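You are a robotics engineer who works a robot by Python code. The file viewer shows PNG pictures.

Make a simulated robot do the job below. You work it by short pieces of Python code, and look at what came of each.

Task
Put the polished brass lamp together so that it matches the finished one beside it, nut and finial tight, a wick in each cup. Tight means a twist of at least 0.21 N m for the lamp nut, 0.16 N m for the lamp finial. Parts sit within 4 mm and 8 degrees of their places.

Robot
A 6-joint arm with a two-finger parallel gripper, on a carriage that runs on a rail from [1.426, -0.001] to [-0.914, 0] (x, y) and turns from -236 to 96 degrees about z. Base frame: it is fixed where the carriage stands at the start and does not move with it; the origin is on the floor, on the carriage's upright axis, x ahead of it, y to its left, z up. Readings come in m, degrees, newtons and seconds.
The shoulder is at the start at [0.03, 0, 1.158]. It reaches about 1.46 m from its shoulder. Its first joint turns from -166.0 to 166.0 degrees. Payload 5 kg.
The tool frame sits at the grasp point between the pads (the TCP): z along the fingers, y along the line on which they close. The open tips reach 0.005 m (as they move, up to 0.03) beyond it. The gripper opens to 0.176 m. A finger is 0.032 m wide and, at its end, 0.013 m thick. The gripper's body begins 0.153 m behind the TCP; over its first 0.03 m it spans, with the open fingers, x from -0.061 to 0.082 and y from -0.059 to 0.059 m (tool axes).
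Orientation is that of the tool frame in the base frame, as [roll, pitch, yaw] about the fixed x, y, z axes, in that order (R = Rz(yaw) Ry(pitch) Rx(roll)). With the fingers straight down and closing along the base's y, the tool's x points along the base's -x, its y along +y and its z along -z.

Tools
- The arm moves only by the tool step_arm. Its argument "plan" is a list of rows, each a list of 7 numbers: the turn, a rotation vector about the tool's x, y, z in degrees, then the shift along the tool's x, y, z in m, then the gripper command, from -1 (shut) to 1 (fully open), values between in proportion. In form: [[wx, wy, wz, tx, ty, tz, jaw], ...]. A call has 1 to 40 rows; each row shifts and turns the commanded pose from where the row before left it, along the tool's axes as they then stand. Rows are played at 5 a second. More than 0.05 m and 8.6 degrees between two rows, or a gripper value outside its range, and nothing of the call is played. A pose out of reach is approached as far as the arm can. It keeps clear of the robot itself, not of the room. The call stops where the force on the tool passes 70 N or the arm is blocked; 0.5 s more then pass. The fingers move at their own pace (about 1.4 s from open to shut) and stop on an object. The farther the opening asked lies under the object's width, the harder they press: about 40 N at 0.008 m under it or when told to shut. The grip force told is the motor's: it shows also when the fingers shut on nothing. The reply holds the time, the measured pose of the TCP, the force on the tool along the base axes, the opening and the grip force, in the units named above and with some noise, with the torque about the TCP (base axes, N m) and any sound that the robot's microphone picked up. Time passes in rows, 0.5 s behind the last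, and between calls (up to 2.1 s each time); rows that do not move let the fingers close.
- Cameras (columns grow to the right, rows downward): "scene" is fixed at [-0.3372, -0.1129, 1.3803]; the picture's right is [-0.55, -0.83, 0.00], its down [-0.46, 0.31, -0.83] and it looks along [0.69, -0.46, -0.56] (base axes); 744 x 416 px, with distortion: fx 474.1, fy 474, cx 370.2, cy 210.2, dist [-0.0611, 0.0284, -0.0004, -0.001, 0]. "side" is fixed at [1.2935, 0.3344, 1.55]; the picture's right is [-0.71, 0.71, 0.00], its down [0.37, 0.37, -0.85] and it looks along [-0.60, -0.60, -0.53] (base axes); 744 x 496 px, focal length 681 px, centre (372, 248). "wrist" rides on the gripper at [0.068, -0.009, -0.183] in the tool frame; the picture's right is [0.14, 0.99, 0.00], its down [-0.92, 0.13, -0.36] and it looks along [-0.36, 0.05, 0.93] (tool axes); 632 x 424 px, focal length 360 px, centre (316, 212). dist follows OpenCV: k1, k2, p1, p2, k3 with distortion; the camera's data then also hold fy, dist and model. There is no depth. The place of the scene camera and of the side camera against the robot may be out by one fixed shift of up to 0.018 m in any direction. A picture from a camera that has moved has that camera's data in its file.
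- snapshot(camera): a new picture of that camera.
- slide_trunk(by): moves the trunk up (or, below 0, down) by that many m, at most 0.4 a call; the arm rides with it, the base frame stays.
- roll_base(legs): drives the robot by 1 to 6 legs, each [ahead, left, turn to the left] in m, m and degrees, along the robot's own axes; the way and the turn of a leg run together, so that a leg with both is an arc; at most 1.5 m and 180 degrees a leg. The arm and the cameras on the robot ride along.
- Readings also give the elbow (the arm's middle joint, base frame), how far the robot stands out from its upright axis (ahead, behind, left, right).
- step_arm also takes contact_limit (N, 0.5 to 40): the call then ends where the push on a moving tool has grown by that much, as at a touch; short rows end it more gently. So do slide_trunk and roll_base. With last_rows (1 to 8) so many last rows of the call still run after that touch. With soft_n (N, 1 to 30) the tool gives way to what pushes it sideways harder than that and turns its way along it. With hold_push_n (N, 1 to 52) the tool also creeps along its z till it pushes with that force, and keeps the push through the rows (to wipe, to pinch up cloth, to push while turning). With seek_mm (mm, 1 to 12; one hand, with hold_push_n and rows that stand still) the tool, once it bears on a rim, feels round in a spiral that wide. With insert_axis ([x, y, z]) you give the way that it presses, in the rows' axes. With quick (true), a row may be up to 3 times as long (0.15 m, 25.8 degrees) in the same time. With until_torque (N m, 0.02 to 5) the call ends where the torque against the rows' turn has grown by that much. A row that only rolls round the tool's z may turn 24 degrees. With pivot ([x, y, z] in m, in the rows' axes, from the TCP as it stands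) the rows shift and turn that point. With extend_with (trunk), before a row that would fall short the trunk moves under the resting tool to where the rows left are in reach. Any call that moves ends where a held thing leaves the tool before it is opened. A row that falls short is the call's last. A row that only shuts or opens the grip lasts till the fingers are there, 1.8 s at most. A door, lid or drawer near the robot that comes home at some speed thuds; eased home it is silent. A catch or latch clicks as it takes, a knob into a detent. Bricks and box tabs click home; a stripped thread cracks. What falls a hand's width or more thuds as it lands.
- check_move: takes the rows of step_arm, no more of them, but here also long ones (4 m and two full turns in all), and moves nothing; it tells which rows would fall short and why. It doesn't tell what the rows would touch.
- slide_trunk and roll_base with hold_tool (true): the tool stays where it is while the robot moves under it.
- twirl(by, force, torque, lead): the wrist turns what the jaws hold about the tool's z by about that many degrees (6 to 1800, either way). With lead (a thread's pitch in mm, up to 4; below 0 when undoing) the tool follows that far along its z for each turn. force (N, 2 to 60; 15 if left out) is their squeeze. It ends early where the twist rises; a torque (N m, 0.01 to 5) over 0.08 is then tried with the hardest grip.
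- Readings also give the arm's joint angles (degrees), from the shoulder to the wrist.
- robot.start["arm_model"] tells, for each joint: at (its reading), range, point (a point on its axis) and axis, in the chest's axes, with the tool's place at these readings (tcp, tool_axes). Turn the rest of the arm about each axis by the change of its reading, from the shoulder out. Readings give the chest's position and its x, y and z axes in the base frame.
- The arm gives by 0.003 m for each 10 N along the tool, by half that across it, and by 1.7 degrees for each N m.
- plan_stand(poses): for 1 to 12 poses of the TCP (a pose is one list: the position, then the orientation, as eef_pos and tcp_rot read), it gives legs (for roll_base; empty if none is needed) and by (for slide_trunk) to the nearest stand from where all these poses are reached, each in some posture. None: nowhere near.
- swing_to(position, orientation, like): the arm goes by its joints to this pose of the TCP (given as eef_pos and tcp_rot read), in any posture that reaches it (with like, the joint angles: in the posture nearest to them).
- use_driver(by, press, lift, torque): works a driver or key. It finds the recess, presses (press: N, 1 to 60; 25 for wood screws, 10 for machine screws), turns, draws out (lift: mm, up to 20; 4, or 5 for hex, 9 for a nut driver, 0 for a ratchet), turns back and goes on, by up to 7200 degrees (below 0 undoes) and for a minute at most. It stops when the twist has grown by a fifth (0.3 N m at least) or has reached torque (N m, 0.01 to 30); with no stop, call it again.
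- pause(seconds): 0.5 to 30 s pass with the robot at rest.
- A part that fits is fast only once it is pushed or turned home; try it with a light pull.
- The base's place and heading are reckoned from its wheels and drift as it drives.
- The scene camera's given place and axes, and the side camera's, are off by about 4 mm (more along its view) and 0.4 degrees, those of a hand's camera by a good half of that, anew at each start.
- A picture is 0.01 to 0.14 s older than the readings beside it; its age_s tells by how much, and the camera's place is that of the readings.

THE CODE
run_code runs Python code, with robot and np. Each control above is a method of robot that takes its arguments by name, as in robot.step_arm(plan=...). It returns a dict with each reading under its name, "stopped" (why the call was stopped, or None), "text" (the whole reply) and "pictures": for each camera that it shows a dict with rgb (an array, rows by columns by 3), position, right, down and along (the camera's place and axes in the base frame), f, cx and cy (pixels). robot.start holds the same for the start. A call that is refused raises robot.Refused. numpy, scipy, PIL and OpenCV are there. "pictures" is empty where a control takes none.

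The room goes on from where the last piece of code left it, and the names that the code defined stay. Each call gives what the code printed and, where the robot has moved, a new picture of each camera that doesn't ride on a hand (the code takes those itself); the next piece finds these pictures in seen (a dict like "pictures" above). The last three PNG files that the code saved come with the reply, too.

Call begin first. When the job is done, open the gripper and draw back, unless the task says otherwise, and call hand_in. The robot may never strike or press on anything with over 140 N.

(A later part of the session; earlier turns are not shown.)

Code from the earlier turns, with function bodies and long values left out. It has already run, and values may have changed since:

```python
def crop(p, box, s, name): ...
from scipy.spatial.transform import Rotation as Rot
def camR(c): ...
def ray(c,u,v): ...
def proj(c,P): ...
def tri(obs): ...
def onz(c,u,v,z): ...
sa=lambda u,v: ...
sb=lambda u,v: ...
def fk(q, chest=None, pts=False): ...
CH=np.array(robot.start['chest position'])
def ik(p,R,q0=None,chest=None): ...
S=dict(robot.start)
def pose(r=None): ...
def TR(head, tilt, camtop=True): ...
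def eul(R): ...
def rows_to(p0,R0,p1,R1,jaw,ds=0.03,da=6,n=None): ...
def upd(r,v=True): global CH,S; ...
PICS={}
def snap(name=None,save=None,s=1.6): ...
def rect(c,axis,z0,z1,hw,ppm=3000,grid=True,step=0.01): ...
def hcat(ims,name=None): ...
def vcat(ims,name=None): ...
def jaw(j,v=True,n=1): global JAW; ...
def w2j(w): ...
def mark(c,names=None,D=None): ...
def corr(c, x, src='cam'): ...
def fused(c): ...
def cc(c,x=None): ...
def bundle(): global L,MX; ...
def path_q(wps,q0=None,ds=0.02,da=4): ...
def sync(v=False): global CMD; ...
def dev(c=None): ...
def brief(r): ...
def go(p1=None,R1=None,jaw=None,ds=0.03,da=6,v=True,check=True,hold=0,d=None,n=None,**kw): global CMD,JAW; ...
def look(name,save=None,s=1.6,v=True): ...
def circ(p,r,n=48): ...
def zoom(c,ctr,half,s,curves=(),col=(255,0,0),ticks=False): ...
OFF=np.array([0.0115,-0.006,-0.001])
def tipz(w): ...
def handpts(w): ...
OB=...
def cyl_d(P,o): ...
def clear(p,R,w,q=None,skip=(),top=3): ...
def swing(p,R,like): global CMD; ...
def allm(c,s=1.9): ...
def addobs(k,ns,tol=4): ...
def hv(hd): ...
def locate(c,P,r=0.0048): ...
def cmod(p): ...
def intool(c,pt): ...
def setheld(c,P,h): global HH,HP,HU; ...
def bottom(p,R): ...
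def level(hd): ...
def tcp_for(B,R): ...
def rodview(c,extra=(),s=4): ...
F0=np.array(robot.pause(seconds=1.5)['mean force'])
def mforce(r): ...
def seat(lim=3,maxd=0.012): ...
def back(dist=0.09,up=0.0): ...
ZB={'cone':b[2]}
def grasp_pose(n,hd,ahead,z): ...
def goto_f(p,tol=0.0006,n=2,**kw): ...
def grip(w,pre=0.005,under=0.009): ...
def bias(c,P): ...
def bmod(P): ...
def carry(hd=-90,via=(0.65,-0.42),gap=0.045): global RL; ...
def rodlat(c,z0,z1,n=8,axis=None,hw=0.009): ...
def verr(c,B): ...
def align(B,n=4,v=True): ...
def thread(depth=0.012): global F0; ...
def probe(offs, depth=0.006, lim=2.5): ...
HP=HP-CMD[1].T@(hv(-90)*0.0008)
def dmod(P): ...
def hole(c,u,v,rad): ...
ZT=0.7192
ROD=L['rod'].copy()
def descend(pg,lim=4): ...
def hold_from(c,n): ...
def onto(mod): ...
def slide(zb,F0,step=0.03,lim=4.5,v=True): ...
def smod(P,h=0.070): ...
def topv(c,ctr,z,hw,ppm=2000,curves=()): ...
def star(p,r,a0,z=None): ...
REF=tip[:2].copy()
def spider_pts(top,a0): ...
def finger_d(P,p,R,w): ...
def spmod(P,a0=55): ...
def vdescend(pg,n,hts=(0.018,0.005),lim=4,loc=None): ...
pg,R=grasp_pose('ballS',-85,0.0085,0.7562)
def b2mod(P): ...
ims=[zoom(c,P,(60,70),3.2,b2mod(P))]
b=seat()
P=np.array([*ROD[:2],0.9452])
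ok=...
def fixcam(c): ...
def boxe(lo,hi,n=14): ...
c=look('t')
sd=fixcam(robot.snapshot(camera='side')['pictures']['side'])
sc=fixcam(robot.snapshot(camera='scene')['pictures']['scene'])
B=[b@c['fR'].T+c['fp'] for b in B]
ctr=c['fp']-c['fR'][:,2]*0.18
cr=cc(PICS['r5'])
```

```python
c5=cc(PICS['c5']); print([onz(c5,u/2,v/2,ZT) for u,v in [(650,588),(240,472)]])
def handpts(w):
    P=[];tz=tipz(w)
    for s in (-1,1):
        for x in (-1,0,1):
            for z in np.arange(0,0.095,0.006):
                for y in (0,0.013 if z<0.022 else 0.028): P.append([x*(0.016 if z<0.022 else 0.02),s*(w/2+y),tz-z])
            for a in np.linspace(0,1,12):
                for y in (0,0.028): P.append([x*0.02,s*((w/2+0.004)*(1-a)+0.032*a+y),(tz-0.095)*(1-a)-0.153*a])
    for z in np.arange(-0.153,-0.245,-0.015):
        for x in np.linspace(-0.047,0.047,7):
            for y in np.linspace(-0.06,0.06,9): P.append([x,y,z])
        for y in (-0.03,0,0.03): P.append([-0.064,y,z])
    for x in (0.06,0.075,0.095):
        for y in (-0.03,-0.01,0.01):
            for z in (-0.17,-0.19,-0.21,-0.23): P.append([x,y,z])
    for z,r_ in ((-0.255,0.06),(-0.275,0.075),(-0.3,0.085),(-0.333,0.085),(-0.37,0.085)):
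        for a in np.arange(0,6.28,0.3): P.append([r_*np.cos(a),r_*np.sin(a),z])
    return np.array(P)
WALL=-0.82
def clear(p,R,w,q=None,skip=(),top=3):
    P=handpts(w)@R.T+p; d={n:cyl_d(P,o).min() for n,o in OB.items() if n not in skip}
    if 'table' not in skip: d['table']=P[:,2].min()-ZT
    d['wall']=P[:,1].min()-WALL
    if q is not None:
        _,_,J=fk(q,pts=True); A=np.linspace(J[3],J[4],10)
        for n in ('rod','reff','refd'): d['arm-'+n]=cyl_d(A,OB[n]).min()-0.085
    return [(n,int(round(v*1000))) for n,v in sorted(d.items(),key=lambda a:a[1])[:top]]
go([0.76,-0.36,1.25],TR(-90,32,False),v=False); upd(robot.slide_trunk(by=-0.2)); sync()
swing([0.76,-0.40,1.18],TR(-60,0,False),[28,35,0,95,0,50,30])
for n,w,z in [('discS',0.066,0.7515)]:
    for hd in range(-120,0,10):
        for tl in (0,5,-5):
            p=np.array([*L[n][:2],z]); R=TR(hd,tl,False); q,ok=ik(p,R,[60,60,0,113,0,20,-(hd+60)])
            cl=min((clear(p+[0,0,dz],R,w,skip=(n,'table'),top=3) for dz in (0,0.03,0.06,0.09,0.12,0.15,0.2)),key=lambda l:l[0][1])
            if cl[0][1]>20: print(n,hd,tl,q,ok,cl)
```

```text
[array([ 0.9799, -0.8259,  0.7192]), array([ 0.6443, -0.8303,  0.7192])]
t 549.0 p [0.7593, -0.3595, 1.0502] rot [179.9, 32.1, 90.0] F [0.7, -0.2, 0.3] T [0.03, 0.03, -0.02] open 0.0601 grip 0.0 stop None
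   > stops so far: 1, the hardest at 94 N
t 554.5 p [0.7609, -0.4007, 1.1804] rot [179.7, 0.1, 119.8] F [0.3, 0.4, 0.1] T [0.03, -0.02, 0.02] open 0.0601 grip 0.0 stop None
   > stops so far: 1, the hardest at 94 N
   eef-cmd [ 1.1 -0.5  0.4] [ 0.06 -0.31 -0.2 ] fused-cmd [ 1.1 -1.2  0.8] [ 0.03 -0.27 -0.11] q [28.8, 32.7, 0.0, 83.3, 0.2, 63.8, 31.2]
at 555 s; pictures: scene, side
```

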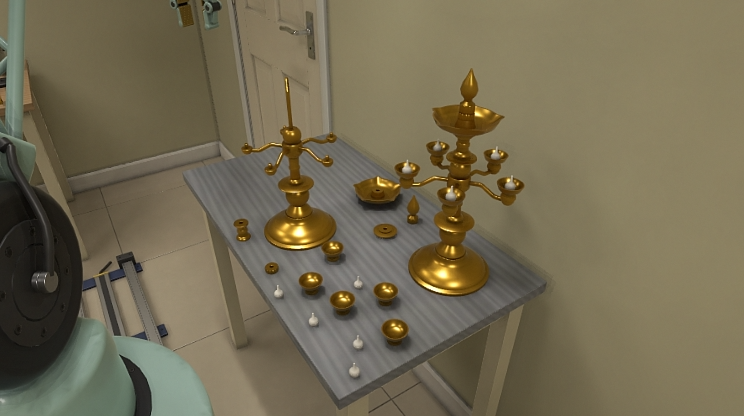

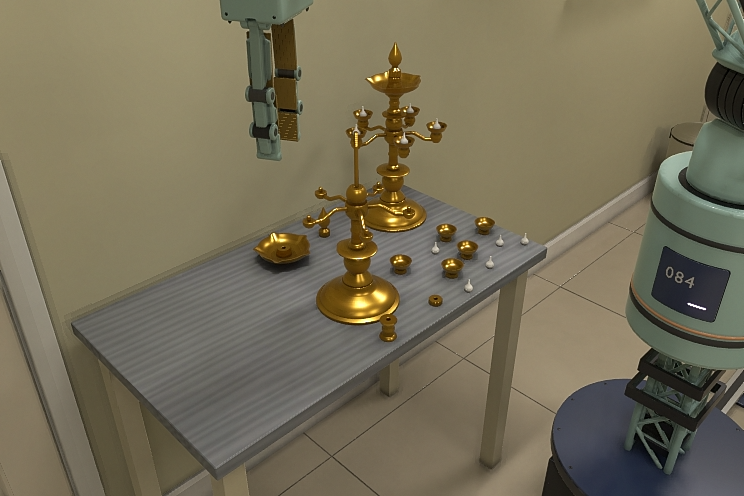

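```python
WALL=-0.83
def search(n,w,ctr,zt,hds,tls,dzs=(0,0.03,0.06,0.09,0.12,0.15,0.2),k=10,skip=()):
    # ctr: part's grip point; zt: its tool z; approach straight from above
    out=[]
    for hd in hds:
        for tl in tls:
            R=TR(hd,tl,False); p=np.array(ctr)-R[:,2]*zt
            cl=min((clear(p+[0,0,dz],R,w,skip=(n,'table',*skip),top=2) for dz in dzs),key=lambda l:l[0][1]); out.append((cl[0][1],hd,tl,cl,p,R))
    out.sort(key=lambda a:-a[0]); m=0
    for o in out:
        rad=np.degrees(np.arctan2(o[4][1],o[4][0]-CH[0]-0.03))
        q,ok=ik(o[4],o[5],[-rad,60,0,105,0,25,(rad-o[1]+180)%360-180])
        print(n,o[1],o[2],o[3],q,ok); m+=1
        if m>=k: break
search('discS',0.066,L['discS']-[0,0,0.0065],0.025,range(-180,180,10),(0,))
search('discS',0.066,L['discS']-[0,0,0.0065],0.025,range(-180,180,10),(-12,-8,-4,4,8,12))
```

```text
discS -60 0 [('refcup4', 19), ('refcup0', 38)] [ 60.1  53.    0.  107.2  -0.   19.8  -0.1] True
discS -50 0 [('refcup0', 19), ('refcup4', 24)] [ 60.1  53.    0.  107.2  -0.   19.8 -10.1] True
discS 70 0 [('refcup4', 19), ('dish', 20)] [  60.1   53.     0.   107.2   -0.    19.8 -130.1] True
discS 120 0 [('refcup4', 19), ('refcup0', 38)] [ 60.1  53.    0.  107.2  -0.   19.8 179.9] False
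discS 130 0 [('refcup4', 19), ('refd', 43)] [ 60.1  53.    0.  107.2  -0.   19.8 169.9] True
discS -140 0 [('finial', 17), ('dish', 18)] [ 60.1  53.    0.  107.2  -0.   19.8  79.9] True
discS -130 0 [('refcup4', 17), ('dish', 19)] [ 60.1  53.    0.  107.2  -0.   19.8  69.9] True
discS -70 0 [('refcup4', 16), ('refcup0', 50)] [ 60.1  53.    0.  107.2  -0.   19.8   9.9] True
discS 110 0 [('refcup4', 16), ('refcup0', 50)] [  60.1   53.     0.   107.2   -0.    19.8 -170.1] True
discS 140 0 [('refcup4', 16), ('refd', 41)] [ 60.1  53.    0.  107.2  -0.   19.8 159.9] True
discS -80 8 [('refcup4', 21), ('peg2', 30)] [ 58.7  51.7   0.  113.6 -21.8   7.8  42.8] True
discS 70 -8 [('dish', 20), ('peg2', 23)] [ 57.   52.2   0.  111.4 -29.3  13.1 -98.6] True
discS 70 -4 [('dish', 20), ('refcup4', 26)] [  58.6   52.5    0.   109.4  -11.5   15.9 -117.6] True
discS -60 -12 [('refcup4', 19), ('wall', 28)] [60.1 56.8  0.  96.2 -0.  39.  -0. ] True
discS -60 -4 [('refcup4', 19), ('finial', 45)] [ 60.1  54.1   0.  103.6  -0.   26.3  -0.1] True
discS -50 -8 [('refcup4', 19), ('finial', 37)] [ 59.4  55.3   0.  100.1  -2.4  32.5  -7.3] True
discS -50 -4 [('refcup4', 19), ('refd', 49)] [ 59.7  54.1   0.  103.7  -1.5  26.2  -8.3] True
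discS 80 -8 [('dish', 19), ('peg2', 22)] [  57.5   52.     0.   112.3  -29.1   11.1 -109.1] True
discS 100 -8 [('peg2', 19), ('refcup4', 22)] [  58.7   51.7    0.   113.6  -21.8    7.8 -137.2] True
discS 120 4 [('refcup4', 19), ('finial', 45)] [ 60.1  54.1   0.  103.6  -0.   26.3 179.9] False
at 555 s; pictures: none, as the robot has not moved
```

```python
R=TR(-57,0,False); pg=np.array([*L['discS'][:2],0.7512])
go([0.55,-0.58,1.20],R,jaw=w2j(0.066),v=False); go([*pg[:2],1.18],v=False,hold=2); c=look('ds00')
print([ (onz(c,*proj(c,p)[0],0.96)-p).round(4) for p in star([*REF,0.96],0.098,56)[:1]])
ims=[zoom(c,(316,212),(316,212),1.0,[circ(p,0.024) for p in star([*REF,0.961],0.098,56)]+[L['discS'][None]])]
go(d=-(c['fp']-CMD[0])*[1,1,0]+[0,0,-0.16],ds=0.02,v=False)
r=go(d=[0,0,-0.12],ds=0.004,contact_limit=3,v=False); assert not r['stopped']
r=go(d=[0,0,-0.10],ds=0.004,contact_limit=3,hold=2,v=False); assert not r['stopped']
c=look('ds0'); print(locate(c,L['discS'])-L['discS'])
def d2mod(P): return [P[None],circ(P,0.0155),circ(P-[0,0,0.0065],0.027,60)]
ims.append(zoom(c,(316,212),(316,212),1.0,d2mod(L['discS']))); hcat(ims,'a.png')
```

```text
eef-cmd [-0.4  2.4  1.2] [ 0.14 -0.03 -0.  ] fused-cmd [-0.2  1.4  2.1] [ 0.08 -0.01 -0.02] q [60.1, 25.7, 0.0, 95.9, 0.1, 58.5, -3.1]
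[array([0., 0., 0.])]
   eef-cmd [-0.3  0.1  0.8] [-0.05  0.08  0.  ] fused-cmd [-0.  -0.4  1.7] [0.01 0.08 0.  ] q [60.1, 49.1, 0.0, 107.5, -0.2, 23.5, -3.0]
[-0.0005  0.      0.    ]
at 574 s; pictures: scene, side, a.png
```

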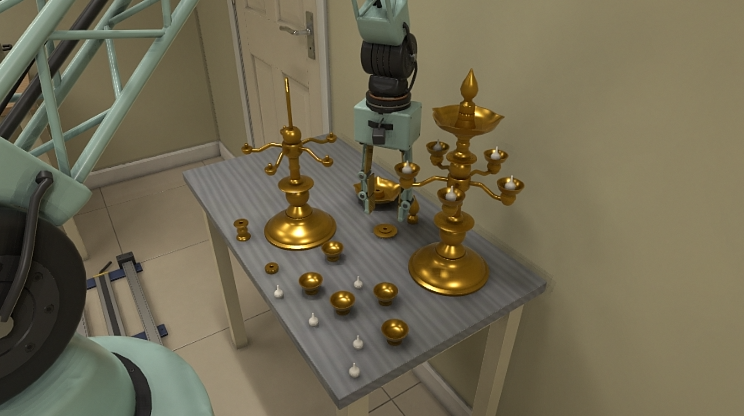

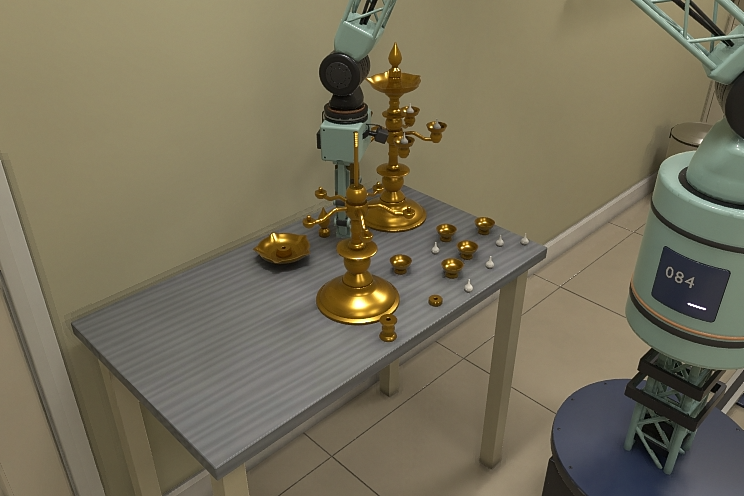

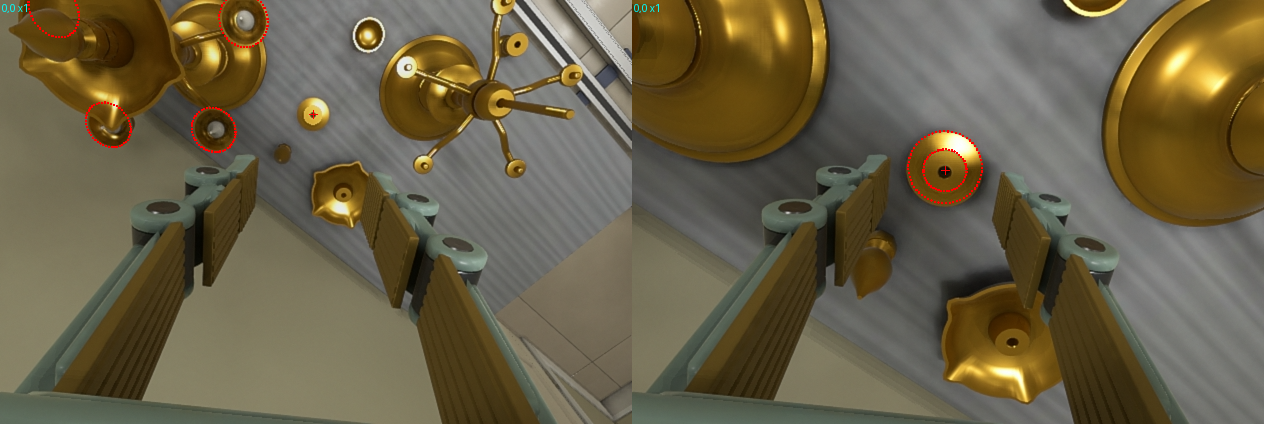

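```python
c=vdescend(pg,'discS',hts=(0.018,0.005)); grip(0.054,pre=0.005); c=look('ds1'); P=hold_from(c,'discS')
ims=[zoom(c,P,(70,70),3,d2mod(P))]
go(d=[0,0,0.008],ds=0.003,hold=3); c=look('t',v=False); print(intool(c,HP)); assert np.linalg.norm(intool(c,HP))<1.0
def level0(hd):
    R=TR(hd,0,False); a=R@HU; return Rot.from_rotvec(np.cross(a,[0,0,1.])).as_matrix()@R
for i in range(2):
    r=go(d=[0,0,0.12],ds=0.004,contact_limit=4,v=False); assert not r['stopped']
RL=level0(-57); ph=tcp_for(ROD+[0,0,0.03],RL)
go([*CMD[0][:2],ph[2]+0.01],RL,ds=0.015,v=False); go(ph,ds=0.015,hold=3); c=look('h1'); print('off',(bottom(c['fp'],c['fR'])-ROD)*1000,'in tool',intool(c,HP))
P=c['fp']+c['fR']@HP
ims.append(zoom(c,(316,150),(130,130),3,d2mod(P)+[q[None] for q in star([*ROD[:2],0.932],0.098,56)]+[circ([*ROD[:2],0.9755],0.0125)])); hcat(ims,'a.png')
```

```text
at [-0.054  -1.0857  0.6139] 
t 581.4 p [0.4017, -0.6493, 0.7516] rot [-179.9, 0.0, 123.0] F [0.5, -0.1, 0.5] T [0.02, -0.03, -0.02] open 0.0555 grip 37.9 stop None
   > mean force: [0.24, 0.28, -0.12]
   > stops so far: 1, the hardest at 94 N
   eef-cmd [-0.6 -0.9  1.2] [-0.05  0.08  0.  ] fused-cmd [-0.3 -1.4  1.5] [-0.03  0.13 -0.04] q [60.1, 53.0, 0.0, 107.1, -0.2, 20.0, -2.9]
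seen - known [-1.1959 -1.3001  0.    ]
HP [ 0.0007 -0.      0.0194] h 0.013343712161689059
t 582.7 p [0.4002, -0.6472, 0.7585] rot [-179.9, 0.0, 123.0] F [1.1, -0.2, -1.2] T [0.02, 0.01, 0.03] open 0.0555 grip 37.4 stop None
   > mean force: [0.33, 0.14, -1.26]
   > stops so far: 1, the hardest at 94 N
[0.1673 0.338  0.    ]
t 601.7 p [0.5267, -0.491, 1.145] rot [-179.9, 0.0, 123.0] F [-0.3, -0.5, -1.9] T [0.03, -0.02, -0.01] open 0.0555 grip 37.5 stop None
   > mean force: [0.52, 0.18, -1.23]
   > stops so far: 1, the hardest at 94 N
   eef-cmd [-0.  -0.3 -0.6] [-0.03 -0.04  0.  ] fused-cmd [ 0.8 -0.1 -0.3] [ 0.01 -0.04 -0.03] q [44.6, 23.6, 0.0, 104.6, 0.0, 51.9, 12.4]
off [ 0.8282 -0.0505 29.6678] in tool [-0.2441  0.1248  0.    ]
at 602 s; pictures: scene, side, a.png
```

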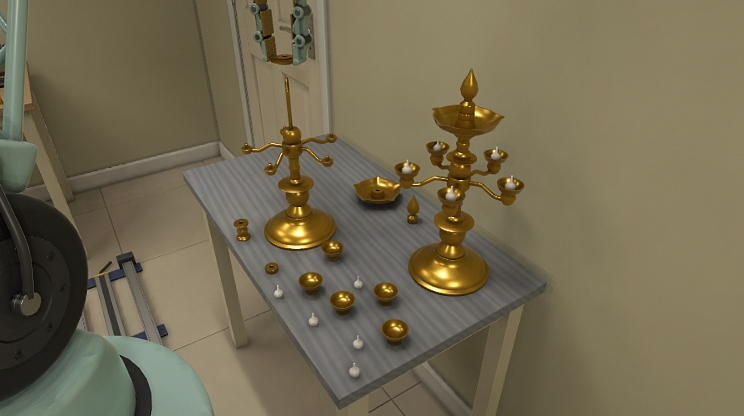

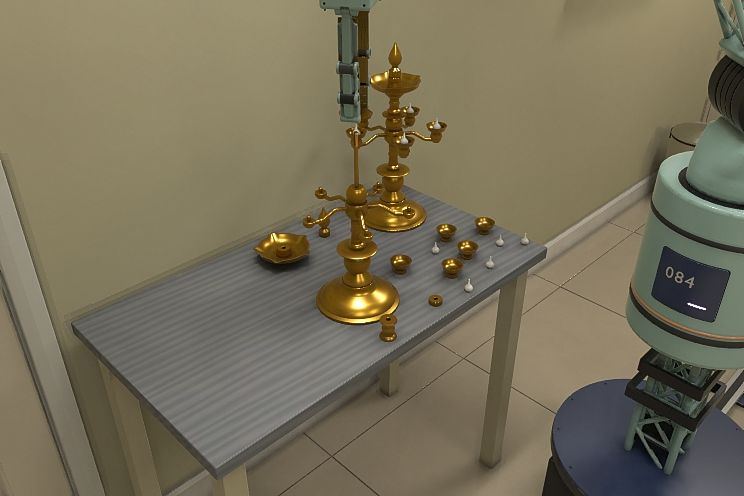

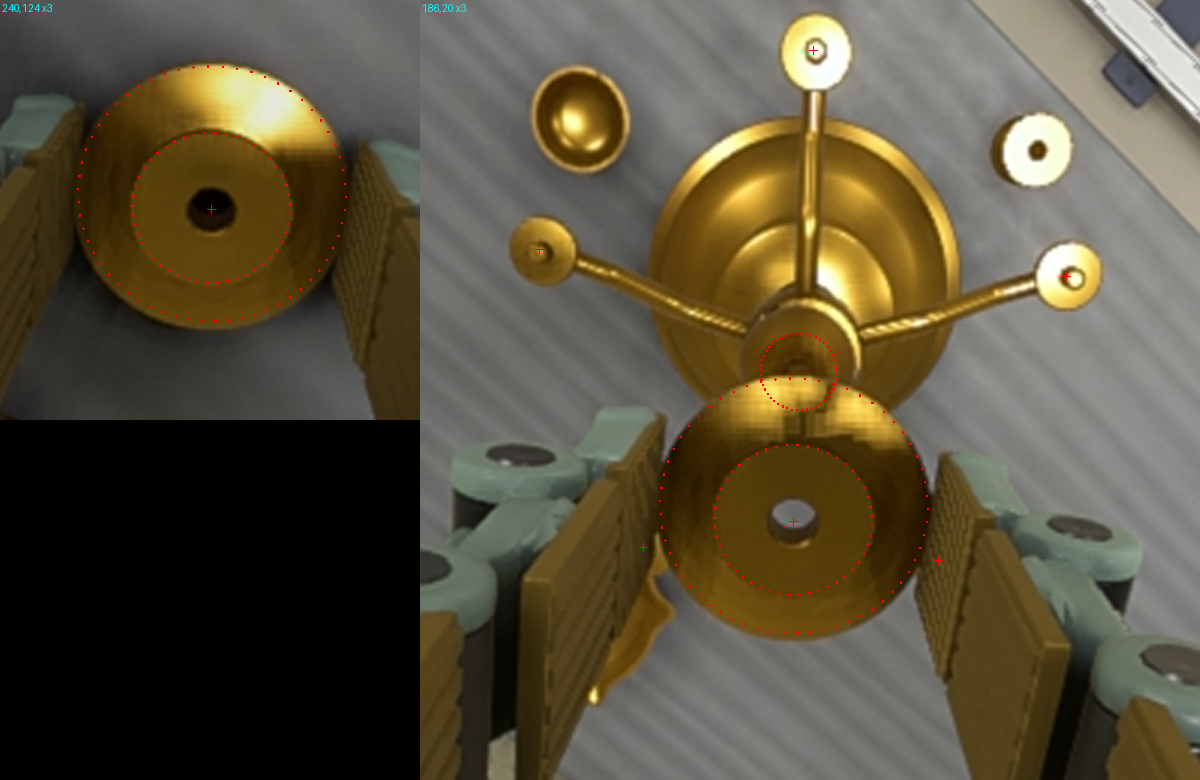

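```python
USELAT=False
def verr(c,B):
    e=np.array(B)-bottom(c['fp'],c['fR'])
    if USELAT:
        o,rgt=rodlat(c,0.99,1.07,11); o=[a[1] for a in o if 6.3<a[2]<8.5]
        if len(o)>=2: e=e+rgt*np.median(o)/1000
    return e
HP=HP+c['fR'].T@intool(c,HP)/1000
ok=onto(d2mod); print(ok); c=look('t',v=False); P=c['fp']+c['fR']@HP; ims=[zoom(c,P,(70,70),3.5,d2mod(P)+[circ(ROD,0.0032,16)])]
if ok: ok=slide(0.9755,F0,step=0.03)
print(ok); c=look('t',v=False); P=c['fp']+c['fR']@HP
ims.append(zoom(c,P,(70,70),3.5,d2mod(P))); hcat(ims,'a.png')
```

```text
align err [-0.1   0.63 -2.08]
  align err [ 0.04 -0.2  -0.22]
thread [ -1.4061   0.1279 -13.6802] F [-0.05 -0.03 -0.14] in tool [ 0.168  -0.3616  0.    ]
True
  z 1.0692 e [ 1.4 -0.1] F [ 0.5 -0.2 -0. ] 
  z 1.0398 e [ 1.4 -0.5] F [0.4 0.3 0.1] 
  z 1.0102 e [ 0.6 -1. ] F [-0.3 -0.2  0.1] 
  z 0.9815 e [ 2.1 -0.8] F [0.2 0.2 0.3] 
True
at 620 s; pictures: scene, side, a.png
```

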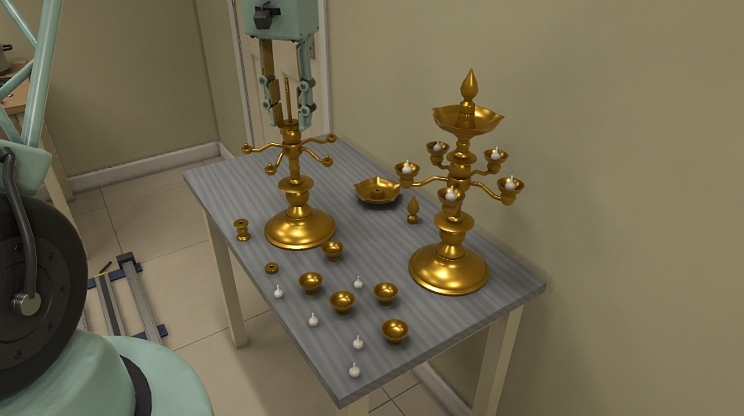

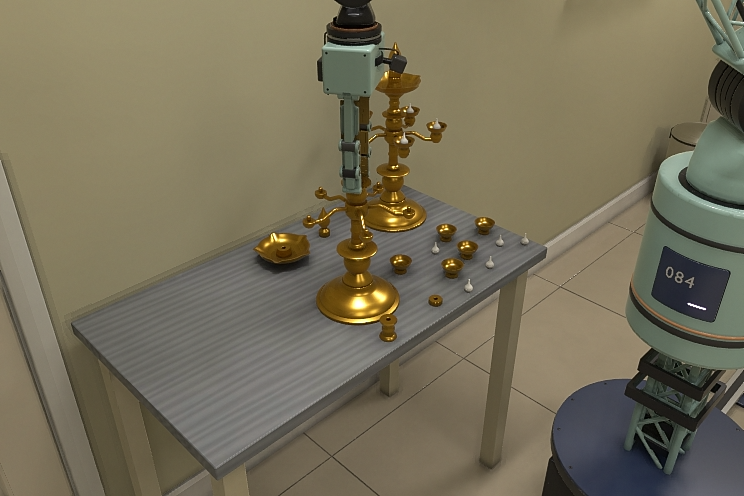

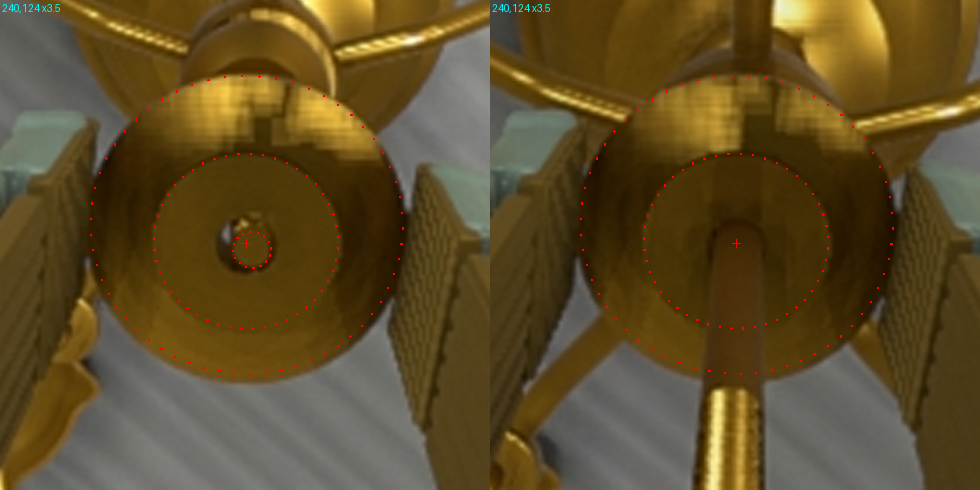

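```python
b=seat(); ZB['discS']=b[2]
jaw(w2j(0.075),n=3); r=go(d=[0,0,0.11],ds=0.004,contact_limit=4,v=False); go(d=[0,0,0.05],v=False)
del OB['discS']; OB['st4']=(*ROD[:2],0.028,0.975,0.99)
search('spoolS',0.05,L['spoolS']-[0,0,0.003],0.016,range(-180,180,20),(-24,-16,16,24),dzs=(0,0.02,0.04),k=24)
```

```text
t 621.8 p [0.5265, -0.4902, 1.0071] rot [-179.9, -0.1, 123.0] F [-0.3, -0.1, 0.8] T [-0.01, 0.0, 0.01] open 0.0555 grip 37.5 stop stopped in row 8: the force on the tool changed by as much as was asked; the commanded pose now lies on the row's line, as far along as the tool got
   > stops so far: 1, the hardest at 94 N
   > stopped in row 8: the force on the tool changed by as much as was asked; the commanded pose now lies on the row's line, as far along as the tool got
t 622.8 p [0.5265, -0.4902, 1.0071] rot [-179.9, -0.1, 123.0] F [-0.3, 0.2, 0.4] T [0.0, 0.01, 0.03] open 0.0555 grip 37.0 stop None
   > mean force: [0.09, 0.18, 0.66]
   > stops so far: 1, the hardest at 94 N
seat [ 0.526  -0.4897  0.975 ] stopped
t 624.0 p [0.5265, -0.4902, 1.0071] rot [-179.9, -0.1, 123.0] F [-0.1, -0.8, 0.3] T [0.02, 0.0, -0.03] open 0.0744 grip 0.0 stop None
   > mean force: [-0.18, -0.03, 0.32]
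   > stops so far: 1, the hardest at 94 N
spoolS -100 24 [('base', 35), ('peg0', 40)] [ 21.7  49.7   0.  125.9 -91.7  23.5 169.1] True
spoolS 80 -24 [('peg0', 32), ('base', 35)] [ 21.7  49.7   0.  125.9 -91.7  23.5 -10.9] True
spoolS -120 24 [('peg0', 30), ('base', 34)] [ 21.5  50.7   0.  119.6 -62.1  27.1 158.5] True
spoolS -80 24 [('base', 27), ('base2', 35)] [ 23.5  49.1   0.  131.6  55.3 -24.4   1.3] True
spoolS 100 -24 [('base', 27), ('peg0', 34)] [  23.5   49.1    0.   131.6   55.3  -24.4 -178.7] False
spoolS 60 -24 [('peg0', 26), ('base', 34)] [ 21.5  50.7   0.  119.6 -62.1  27.1 -21.5] True
spoolS -60 24 [('base', 23), ('base2', 27)] [ 27.2  48.9   0.  135.8  27.9 -28.1   5.4] True
spoolS 40 -24 [('peg0', 23), ('base', 26)] [ 22.8  52.    0.  113.4 -41.4  33.1 -24.2] True
spoolS 120 -24 [('base', 23), ('base2', 27)] [  27.2   48.9    0.   135.8   27.9  -28.1 -174.6] False
spoolS 100 -16 [('peg0', 21), ('arm0', 24)] [  27.3   47.7    0.   128.5   64.7  -14.  -192.3] False
spoolS -40 24 [('base', 20), ('base2', 25)] [ 32.4  48.9   0.  137.9   6.1 -30.8   1.8] True
spoolS 120 -16 [('peg0', 20), ('base', 21)] [  29.7   47.4    0.   131.3   32.7  -14.9 -182.5] False
spoolS 140 -24 [('base', 20), ('base2', 25)] [  32.4   48.9    0.   137.9    6.1  -30.7 -178.2] False
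spoolS -140 24 [('peg0', 19), ('base', 26)] [ 22.8  52.    0.  113.4 -41.4  33.2 155.8] True
spoolS -80 16 [('peg0', 19), ('base', 26)] [ 27.3  47.7   0.  128.5  64.7 -14.  -12.3] True
spoolS -60 16 [('peg0', 19), ('base', 21)] [ 29.7  47.4   0.  131.3  32.7 -14.9  -2.5] True
spoolS 80 -16 [('peg0', 19), ('arm0', 25)] [ 25.8  48.3   0.  124.8 -81.1  15.6 -25.7] True
spoolS 140 -16 [('peg0', 19), ('base', 20)] [  33.    47.3    0.   132.6    7.1  -15.9 -180. ] False
spoolS -100 16 [('peg0', 16), ('base', 34)] [ 25.8  48.3   0.  124.8 -81.1  15.6 154.3] True
spoolS 20 -24 [('peg0', 16), ('base', 23)] [ 25.1  53.4   0.  107.9 -27.   39.4 -21. ] True
spoolS 60 -16 [('peg0', 16), ('arm0', 21)] [ 25.5  49.1   0.  120.5 -54.6  19.7 -32.4] True
spoolS -40 16 [('peg0', 11), ('base', 20)] [ 33.   47.3   0.  132.6   7.1 -15.9  -0. ] True
spoolS -160 24 [('peg0', 8), ('base', 23)] [ 25.1  53.4   0.  107.9 -27.   39.4 159. ] True
spoolS -20 24 [('peg1', 8), ('base', 15)] [ 37.9  48.9   0.  137.3 -14.4 -30.   -3.8] True
at 631 s; pictures: scene, side
```

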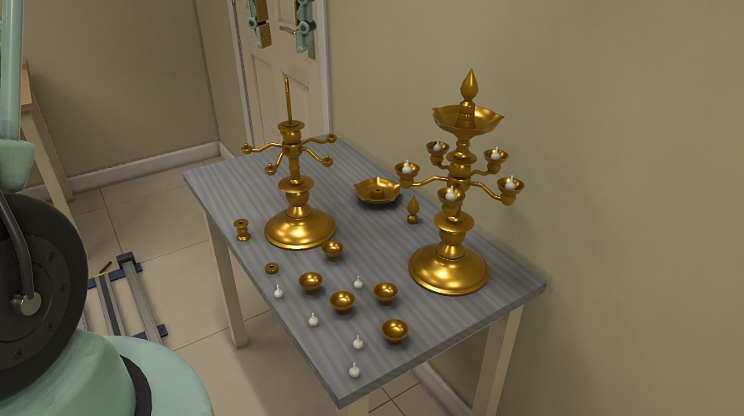

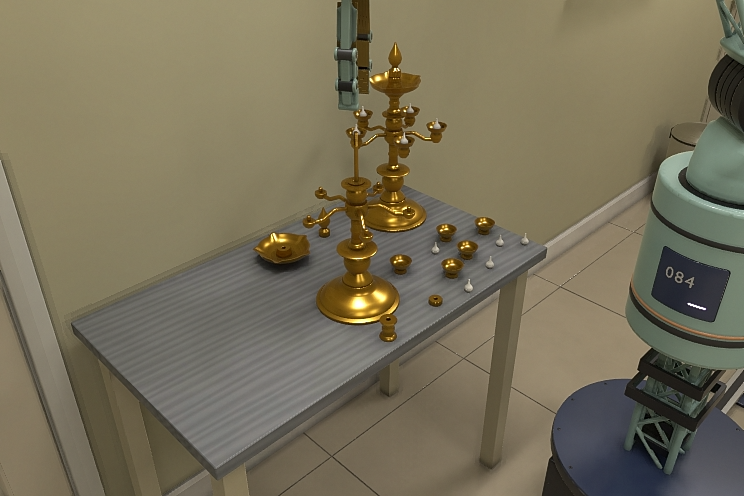

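```python
def path(wps,w,skip=(),held=None):
    q=np.array(S['joint angles'],float); good=True; prev=CMD
    for p1,Rb in wps:
        p0,Ra=prev; p1=np.array(p1,float); rv=Rot.from_matrix(Ra.T@Rb).as_rotvec()
        n=max(1,int(np.ceil(np.linalg.norm(p1-p0)/0.015)),int(np.ceil(np.degrees(np.linalg.norm(rv))/4))); best=None; okk=True; m6=999; dq=0
        for i in range(1,n+1):
            p=p0+(p1-p0)*i/n; R=Ra@Rot.from_rotvec(rv*i/n).as_matrix(); q2,ok=ik(p,R,q); dq=max(dq,np.abs(q2-q).max()); q=q2; okk&=bool(ok); m6=min(m6,abs(q[5]))
            cl=clear(p,R,w,q,skip=(*skip,'table'),top=1)[0]
            if held is not None:
                P=np.concatenate([circ(p+R@(HP-HU*h),held,24) for h in (0,HH)])
                for nm,o in OB.items():
                    if nm not in skip:
                        d=int(round(cyl_d(P,o).min()*1000))
                        if d<cl[1]: cl=('held-'+nm,d)
            if best is None or cl[1]<best[1]: best=cl
        print('  wp',p1,q,okk,'min q6',m6,'max dq',round(dq,1),best); good&=okk and best[1]>8 and dq<25; prev=(p1,Rb)
    return good
def run(wps,w,skip=(),held=None,ds=0.025,da=5,jaw=None):
    assert path(wps,w,skip,held)
    for i,(p,R) in enumerate(wps): go(p,R,ds=ds,da=da,v=False,jaw=jaw,hold=2*(i==len(wps)-1))
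R=TR(-120,24,False); pg=L['spoolS']-[0,0,0.003]-R[:,2]*0.016; print(pg)
run([([0.64,-0.30,1.15],TR(-120,10,False)),([0.62,-0.29,0.90],R),([*pg[:2],0.82],R)],0.05,jaw=w2j(0.05))
c=look('ss0'); print(locate(c,L['spoolS'])-L['spoolS'])
zoom(c,L['spoolS'],(150,100),3,smod(L['spoolS'],0.0422)).save('a.png')
```

```text
[ 0.5714 -0.3583  0.773 ]
  wp [ 0.64 -0.3   1.15] [ 21.3  22.7   0.  106.3 -12.4  53.2 106.3] True min q6 50.1 max dq 6.0 ('rod', 54)
  wp [ 0.62 -0.29  0.9 ] [ 14.7  40.6   0.  116.7 -41.   36.7 141.5] True min q6 36.7 max dq 2.5 ('peg0', 84)
  wp [ 0.5714 -0.3583  0.82  ] [ 21.5  46.5   0.  120.1 -56.1  29.  151.8] True min q6 29.0 max dq 2.2 ('spoolS', 29)
   eef-cmd [-1.   0.5 -0.6] [ 0.04 -0.13  0.14] fused-cmd [-1.   0.6 -1.4] [ 0.03 -0.12  0.13] q [21.6, 46.5, 0.0, 120.3, -56.6, 28.7, 152.1]
[-0.     -0.0002  0.    ]
at 638 s; pictures: scene, side, a.png
```

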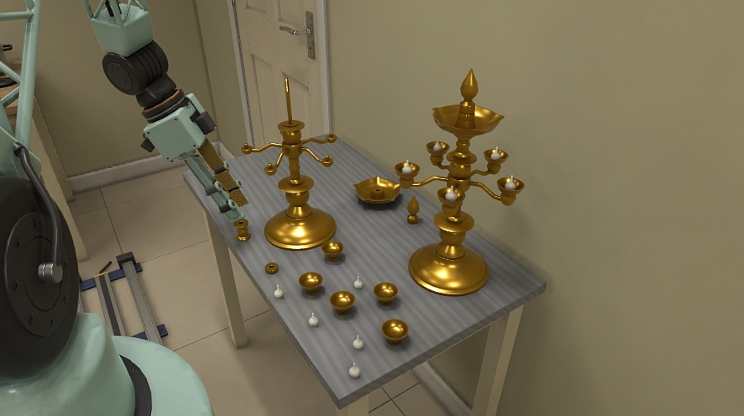

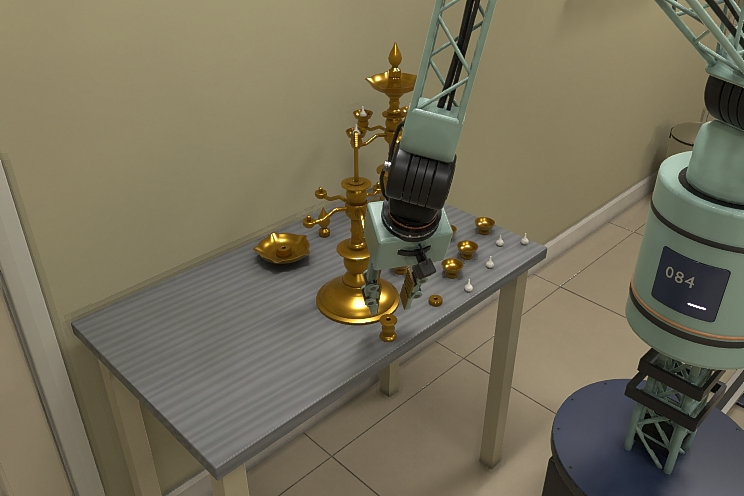

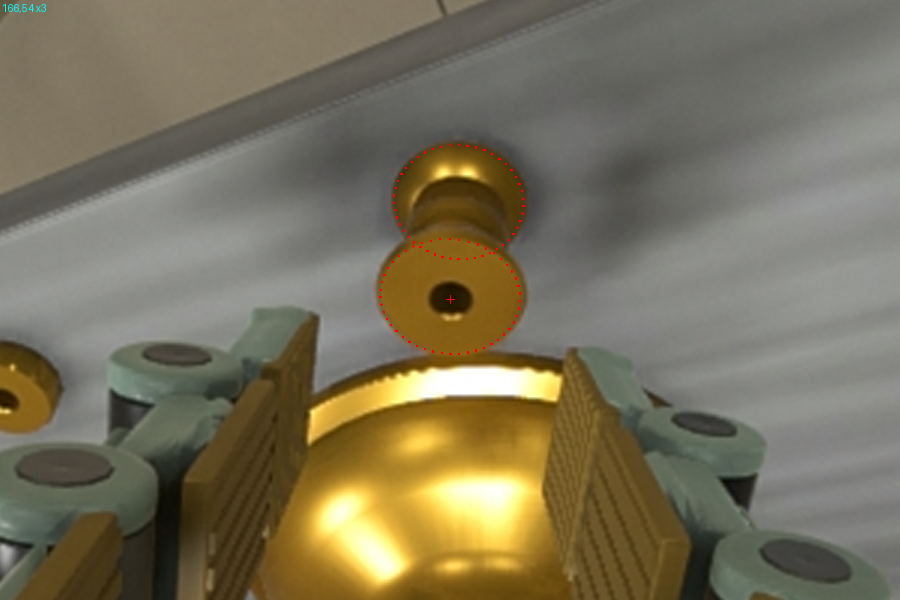

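```python
c=vdescend(pg,'spoolS',hts=(0.025,0.005)); grip(0.032,pre=0.005); c=look('ss1'); P=hold_from(c,'spoolS')
s2mod=lambda P: smod(P,0.0422)
ims=[zoom(c,P-[0,0,0.02],(60,80),3,s2mod(P))]
go(d=[0,0,0.008],ds=0.003,hold=3); c=look('t',v=False); print(intool(c,HP)); assert np.linalg.norm(intool(c,HP))<1.0
del OB['spoolS']; RL=level(-120); ph=tcp_for(ROD+[0,0,0.03],RL)
run([([*CMD[0][:2],0.81],RL),([0.62,-0.30,0.88],RL),([0.62,-0.32,ph[2]],RL),(ph,RL)],0.032,held=0.016,ds=0.02)
c=look('h1'); P=c['fp']+c['fR']@HP; print(rodlat(c,0.99,1.07,5)[0]); ims.append(zoom(c,P-[0,0,0.05],(60,80),3,s2mod(P)+[circ(ROD,0.0032,16)]))
assert np.linalg.norm(intool(c,HP))<1.0
USELAT=True; ok=onto(s2mod); print(ok)
if ok: ok=slide(0.9885,F0,step=0.03)
print(ok); c=look('t',v=False); P=c['fp']+c['fR']@HP
ims.append(zoom(c,P-[0,0,0.02],(70,80),3,s2mod(P))); hcat(ims,'a.png')
```

```text
at [ 0.04   -0.0664 -1.1704] 
t 646.1 p [0.5712, -0.3577, 0.7719] rot [-180.0, 24.0, 60.1] F [-0.3, 0.3, 0.4] T [0.0, 0.03, 0.01] open 0.0322 grip 32.0 stop None
   > mean force: [-0.03, 0.08, -0.05]
   > stops so far: 1, the hardest at 94 N
   eef-cmd [-0.1  1.1 -1.4] [0.  0.  0.1] fused-cmd [ 0.5  0.4 -1.5] [-0.01 -0.03  0.12] q [21.6, 50.8, 0.0, 119.6, -62.5, 27.0, 158.8]
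seen - known [0.3915 0.1169 0.    ]
HP [-0.0016 -0.0002  0.0121] h 0.0421641299427612
t 647.4 p [0.5728, -0.3588, 0.7789] rot [179.9, 24.0, 60.1] F [0.2, 0.0, -2.4] T [-0.02, -0.02, 0.02] open 0.0322 grip 32.2 stop None
   > mean force: [0.16, 0.06, -1.33]
   > stops so far: 1, the hardest at 94 N
[0.0407 0.1041 0.    ]
  wp [ 0.5713 -0.3588  0.81  ] [ 21.6  47.4   0.  120.  -57.5  28.5 153.2] True min q6 27.9 max dq 2.3 ('peg0', 35)
  wp [ 0.62 -0.3   0.88] [ 15.5  42.3   0.  116.5 -42.9  35.4 142.9] True min q6 29.3 max dq 2.5 ('peg0', 53)
  wp [ 0.62   -0.32    1.1654] [ 17.1  23.2   0.  106.5 -27.5  59.  119.1] True min q6 36.3 max dq 1.5 ('peg0', 69)
  wp [ 0.5296 -0.4846  1.1654] [ 32.9  22.3   0.  108.1 -30.8  52.5 106.8] True min q6 52.5 max dq 1.3 ('held-rod', 31)
   eef-cmd [ 0.3  0.8 -1.7] [-0.12 -0.    0.14] fused-cmd [ 0.   0.5 -1.3] [-0.08 -0.04  0.12] q [32.9, 22.3, 0.0, 108.3, -31.0, 52.2, 106.9]
[(np.float64(1.05), np.float64(0.1), np.float64(7.4)), (np.float64(1.07), np.float64(0.0), np.float64(7.6))]
  align err [ 0.82  0.44 -0.25]
  align err [-0.64  0.25 -0.67]
  align err [-0.34 -0.25 -0.71]
thread [ -1.7692   0.5646 -11.3104] F [-0.43  0.09  0.05] in tool [-0.0442 -0.0122  0.    ]
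True
  z 1.0715 e [ 1.8 -0.6] F [-2.1  1.6  0.5] 
  z 1.0417 e [0.3 0.5] F [-0.4  0.1  0. ] 
  z 1.0105 e [-0.4  0.4] F [-0.  -0.2  0.1] 
True
at 674 s; pictures: scene, side, a.png
```

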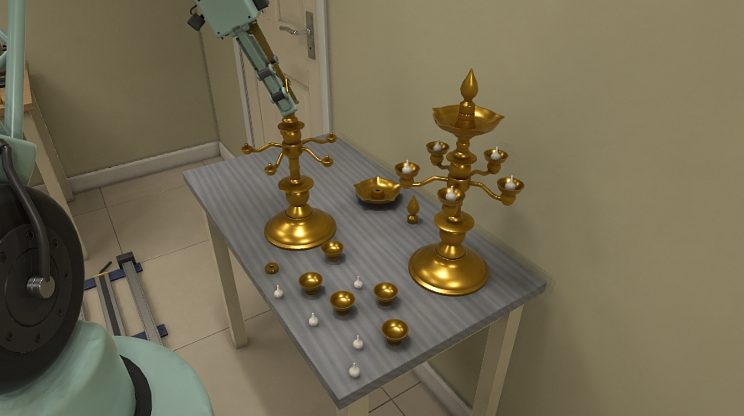

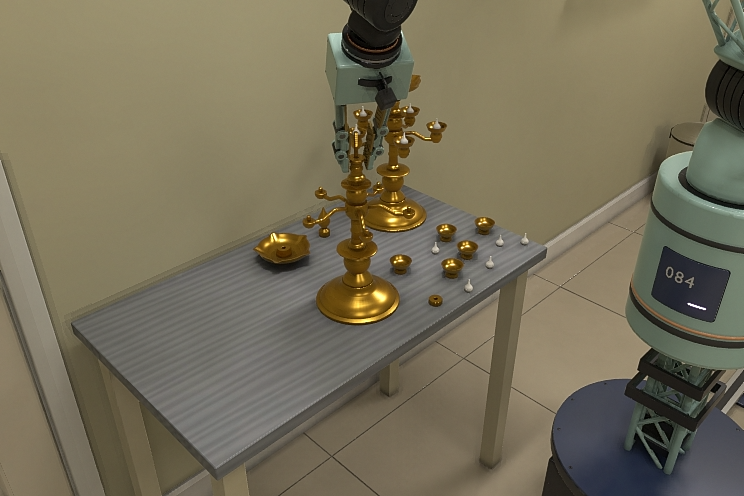

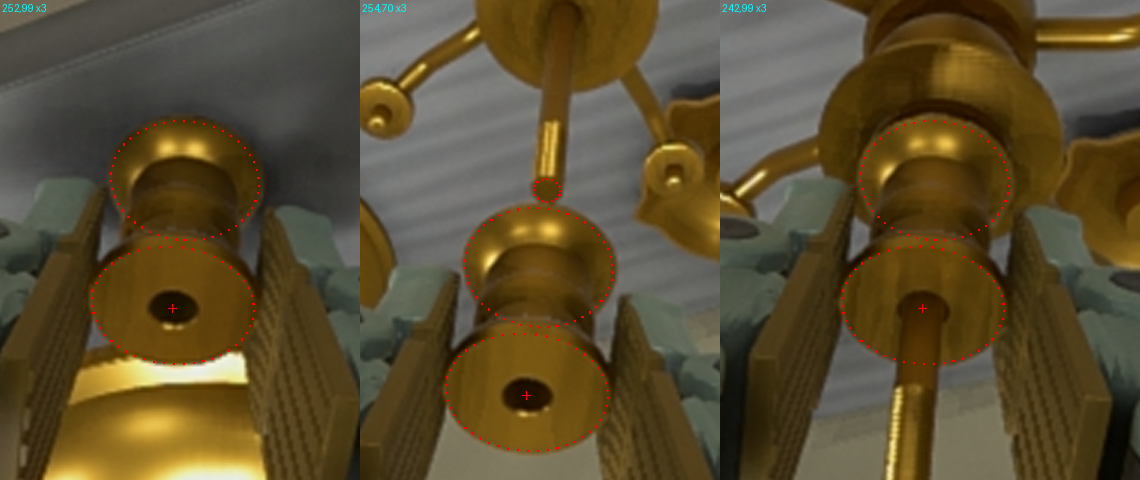

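```python
b=seat(); ZB['spoolS']=b[2]
jaw(w2j(0.055),n=3); back(0.10)
OB['st5']=(*ROD[:2],0.017,0.99,1.031)
R=TR(-118,26,False); cn=R@np.array([0.016,0,0.0304]); pg=np.array([*L['nut'][:2],ZT+0.002])-0.005*hv(-118)-cn; print(pg,clear(pg,R,0.042,skip=('nut','table')),ik(pg,R))
run([([0.52,-0.33,1.12],R),([0.46,-0.28,1.02],R),([0.45,-0.30,0.86],R),([*pg[:2],0.80],R)],0.055,jaw=w2j(0.042))
c=look('n0'); print(locate(c,L['nut'],0.004)-L['nut'])
def nmod(P): return [P[None],circ(P,0.0135),circ(P-[0,0,0.012],0.0135)]
zoom(c,L['nut'],(100,70),5,nmod(L['nut'])).save('a.png')
```

```text
t 677.5 p [0.5306, -0.4844, 1.0398] rot [179.9, 24.0, 60.1] F [-1.0, -1.1, -0.9] T [0.0, 0.0, 0.03] open 0.0322 grip 32.1 stop stopped in row 15: the force on the tool changed by as much as was asked; the commanded pose now lies on the row's line, as far along as the tool got
   > stops so far: 1, the hardest at 94 N
   > stopped in row 15: the force on the tool changed by as much as was asked; the commanded pose now lies on the row's line, as far along as the tool got
t 678.5 p [0.5306, -0.4844, 1.0398] rot [179.9, 24.0, 60.1] F [0.0, -0.1, 0.4] T [-0.01, -0.02, 0.03] open 0.0322 grip 31.8 stop None
   > mean force: [0.21, 0.28, 0.22]
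   > stops so far: 1, the hardest at 94 N
seat [ 0.5266 -0.4907  0.9875] stopped
t 679.8 p [0.5306, -0.4844, 1.0398] rot [179.9, 24.0, 60.1] F [0.4, -0.1, -0.4] T [0.01, 0.02, 0.03] open 0.0546 grip 0.1 stop None
   > mean force: [0.03, -0.35, -0.17]
   > stops so far: 1, the hardest at 94 N
[ 0.4248 -0.3681  0.7555] [('wick1', 26), ('peg1', 27), ('base', 34)] (array([  27.3,   51.4,    0. ,  135.8, -103.6,   26.8,  196. ]), False)
  wp [ 0.52 -0.33  1.12] [ 19.8  19.6   0.  120.9 -35.   49.2 123.7] True min q6 49.2 max dq 1.4 ('rod', 42)
  wp [ 0.46 -0.28  1.02] [ 16.8  23.3   0.  134.  -45.3  37.2 141.2] True min q6 37.2 max dq 2.4 ('peg1', 97)
  wp [ 0.45 -0.3   0.86] [ 19.3  39.8   0.  137.5 -75.8  26.5 173.9] False min q6 26.5 max dq 3.5 ('peg1', 66)
  wp [ 0.4248 -0.3681  0.8   ] [ 27.3  46.5   0.  136.6 -95.6  26.1 187. ] False min q6 25.9 max dq 3.0 ('peg1', 36)
Traceback (most recent call last):
  File "code63", line 6, in <module>
    run([([0.52,-0.33,1.12],R),([0.46,-0.28,1.02],R),([0.45,-0.30,0.86],R),([*pg[:2],0.80],R)],0.055,jaw=w2j(0.042))
    ~~~^^^^^^^^^^^^^^^^^^^^^^^^^^^^^^^^^^^^^^^^^^^^^^^^^^^^^^^^^^^^^^^^^^^^^^^^^^^^^^^^^^^^^^^^^^^^^^^^^^^^^^^^^^^^^
  File "code61", line 20, in run
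    assert path(wps,w,skip,held)
           ~~~~^^^^^^^^^^^^^^^^^
AssertionError
at 684 s; pictures: scene, side
```

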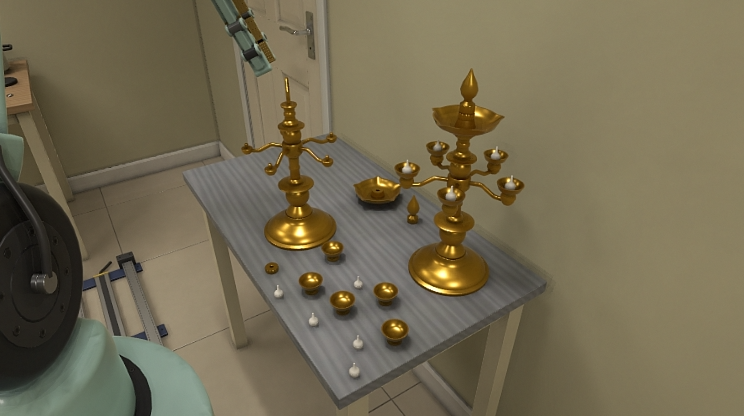

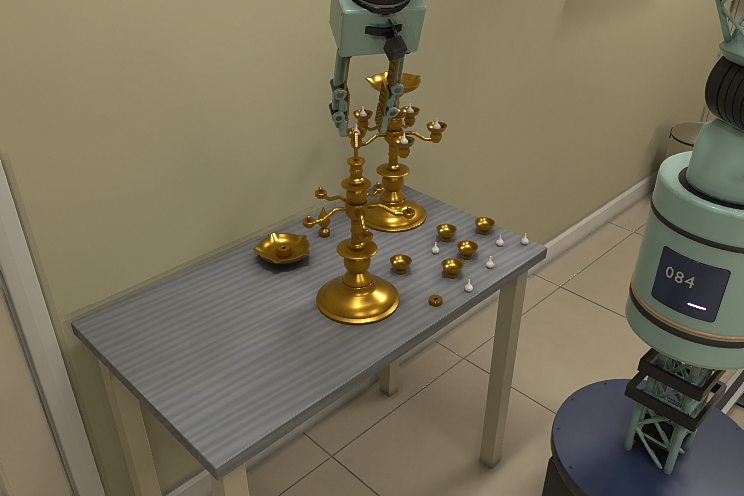

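```python
def corner(R):
    cs=[R@np.array([x,0,0.0304]) for x in (0.016,-0.016)]; return min(cs,key=lambda a:a[2])
for hd in (-140,-130,-120,-110,-100,-90):
    for tl in (26,34):
        R=TR(hd,tl,True); pg=np.array([*L['nut'][:2],ZT+0.002])-0.005*hv(hd)-corner(R)
        print(hd,tl,min((clear(pg+[0,0,dz],R,0.042,skip=('nut','table')) for dz in (0,0.03)),key=lambda l:l[0][1]),ik(pg,R,[27,51,0,135,-100,27,16]))
```

```text
-140 26 [('peg1', 10), ('arm1', 24), ('base', 28)] (array([ 28.4,  51.5,   0. , 128.9, -69.3,  25.8,   1. ]), np.True_)
-140 34 [('peg1', 23), ('base', 27), ('wick1', 35)] (array([ 24.4,  54. ,   0. , 126.1, -64.6,  33.9,   0.3]), np.True_)
-130 26 [('peg1', 18), ('wick1', 26), ('base', 32)] (array([ 27.7,  51.4,   0. , 132. , -84.6,  25.5,   7.7]), np.True_)
-130 34 [('peg1', 29), ('wick1', 30), ('base', 33)] (array([ 23.2,  53.8,   0. , 130. , -78.9,  33.1,   6.8]), np.True_)
-120 26 [('peg1', 18), ('wick1', 26), ('base', 34)] (array([  27.3,   51.3,    0. ,  135.2, -100.5,   26.4,   14.7]), np.True_)
-120 34 [('wick1', 28), ('base', 35), ('peg1', 36)] (array([ 22.4,  53.9,   0. , 134.1, -94.3,  33.8,  14.2]), np.True_)
-110 26 [('peg1', 19), ('wick1', 27), ('base', 32)] (array([  27.4,   51.5,    0. ,  138.3, -115.6,   28.8,   20.5]), np.True_)
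-110 34 [('wick1', 28), ('base', 34), ('peg1', 43)] (array([  22.3,   54.2,    0. ,  138.1, -109.5,   36.3,   21. ]), np.True_)
-100 26 [('peg1', 21), ('wick1', 26), ('base', 32)] (array([  28.1,   51.8,    0. ,  141.3, -128.9,   32.4,   23.8]), np.True_)
-100 34 [('wick1', 25), ('base', 35), ('cup2', 40)] (array([  22.8,   54.8,    0. ,  142.1, -123.4,   40.8,   25.7]), np.True_)
-90 26 [('wick1', 23), ('peg1', 25), ('cup2', 34)] (array([  29.4,   52.3,    0. ,  144.2, -140.3,   36.8,   24.3]), np.True_)
-90 34 [('wick1', 23), ('base', 36), ('cup2', 37)] (array([  24.2,   55.7,    0. ,  145.8, -135.4,   46.6,   27.5]), np.True_)
at 684 s; pictures: none, as the robot has not moved
```

```python
def roll(R,a): return R@Rot.from_euler('z',a,degrees=True).as_matrix()
R=TR(-120,32,True); Ru=TR(-120,32,False); pg=np.array([*L['nut'][:2],ZT+0.002])-0.005*hv(-120)-corner(R); print(pg)
run([([0.53,-0.33,1.12],Ru),([0.52,-0.31,1.10],roll(Ru,-90)),([0.50,-0.29,1.06],R),([0.47,-0.29,0.86],R),([*pg[:2],0.795],R)],0.055,jaw=w2j(0.042),da=8)
c=look('n0'); print(locate(c,L['nut'],0.004)-L['nut'])
def nmod(P): return [P[None],circ(P,0.0135),circ(P-[0,0,0.012],0.0135)]
zoom(c,L['nut'],(100,70),5,nmod(L['nut'])).save('a.png')
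```

```text
[ 0.4268 -0.3651  0.7555]
  wp [ 0.53 -0.33  1.12] [ 16.7  22.1   0.  119.3 -39.6  54.1 131.4] True min q6 50.7 max dq 2.3 ('rod', 43)
  wp [ 0.52 -0.31  1.1 ] [ 15.2  22.5   0.  122.1 -40.4  52.2  44.9] True min q6 52.2 max dq 3.8 ('rod', 117)
  wp [ 0.5  -0.29  1.06] [ 13.8  24.1   0.  126.7 -43.2  48.1 -39. ] True min q6 48.1 max dq 3.7 ('rod', 126)
  wp [ 0.47 -0.29  0.86] [ 14.5  42.1   0.  134.  -68.7  33.2  -6.9] True min q6 33.2 max dq 2.8 ('peg1', 72)
  wp [ 0.4268 -0.3651  0.795 ] [ 23.6  48.9   0.  135.3 -90.4  31.8   8. ] True min q6 31.7 max dq 2.8 ('nut', 34)
   eef-cmd [-2.4  2.  -1.8] [ 0.3  -0.27 -0.25] fused-cmd [-2.3  2.2 -1.6] [ 0.23 -0.24 -0.22] q [23.7, 48.9, 0.0, 135.6, -91.0, 31.5, 8.8]
[-0.0005 -0.0001  0.    ]
at 695 s; pictures: scene, side, a.png
```

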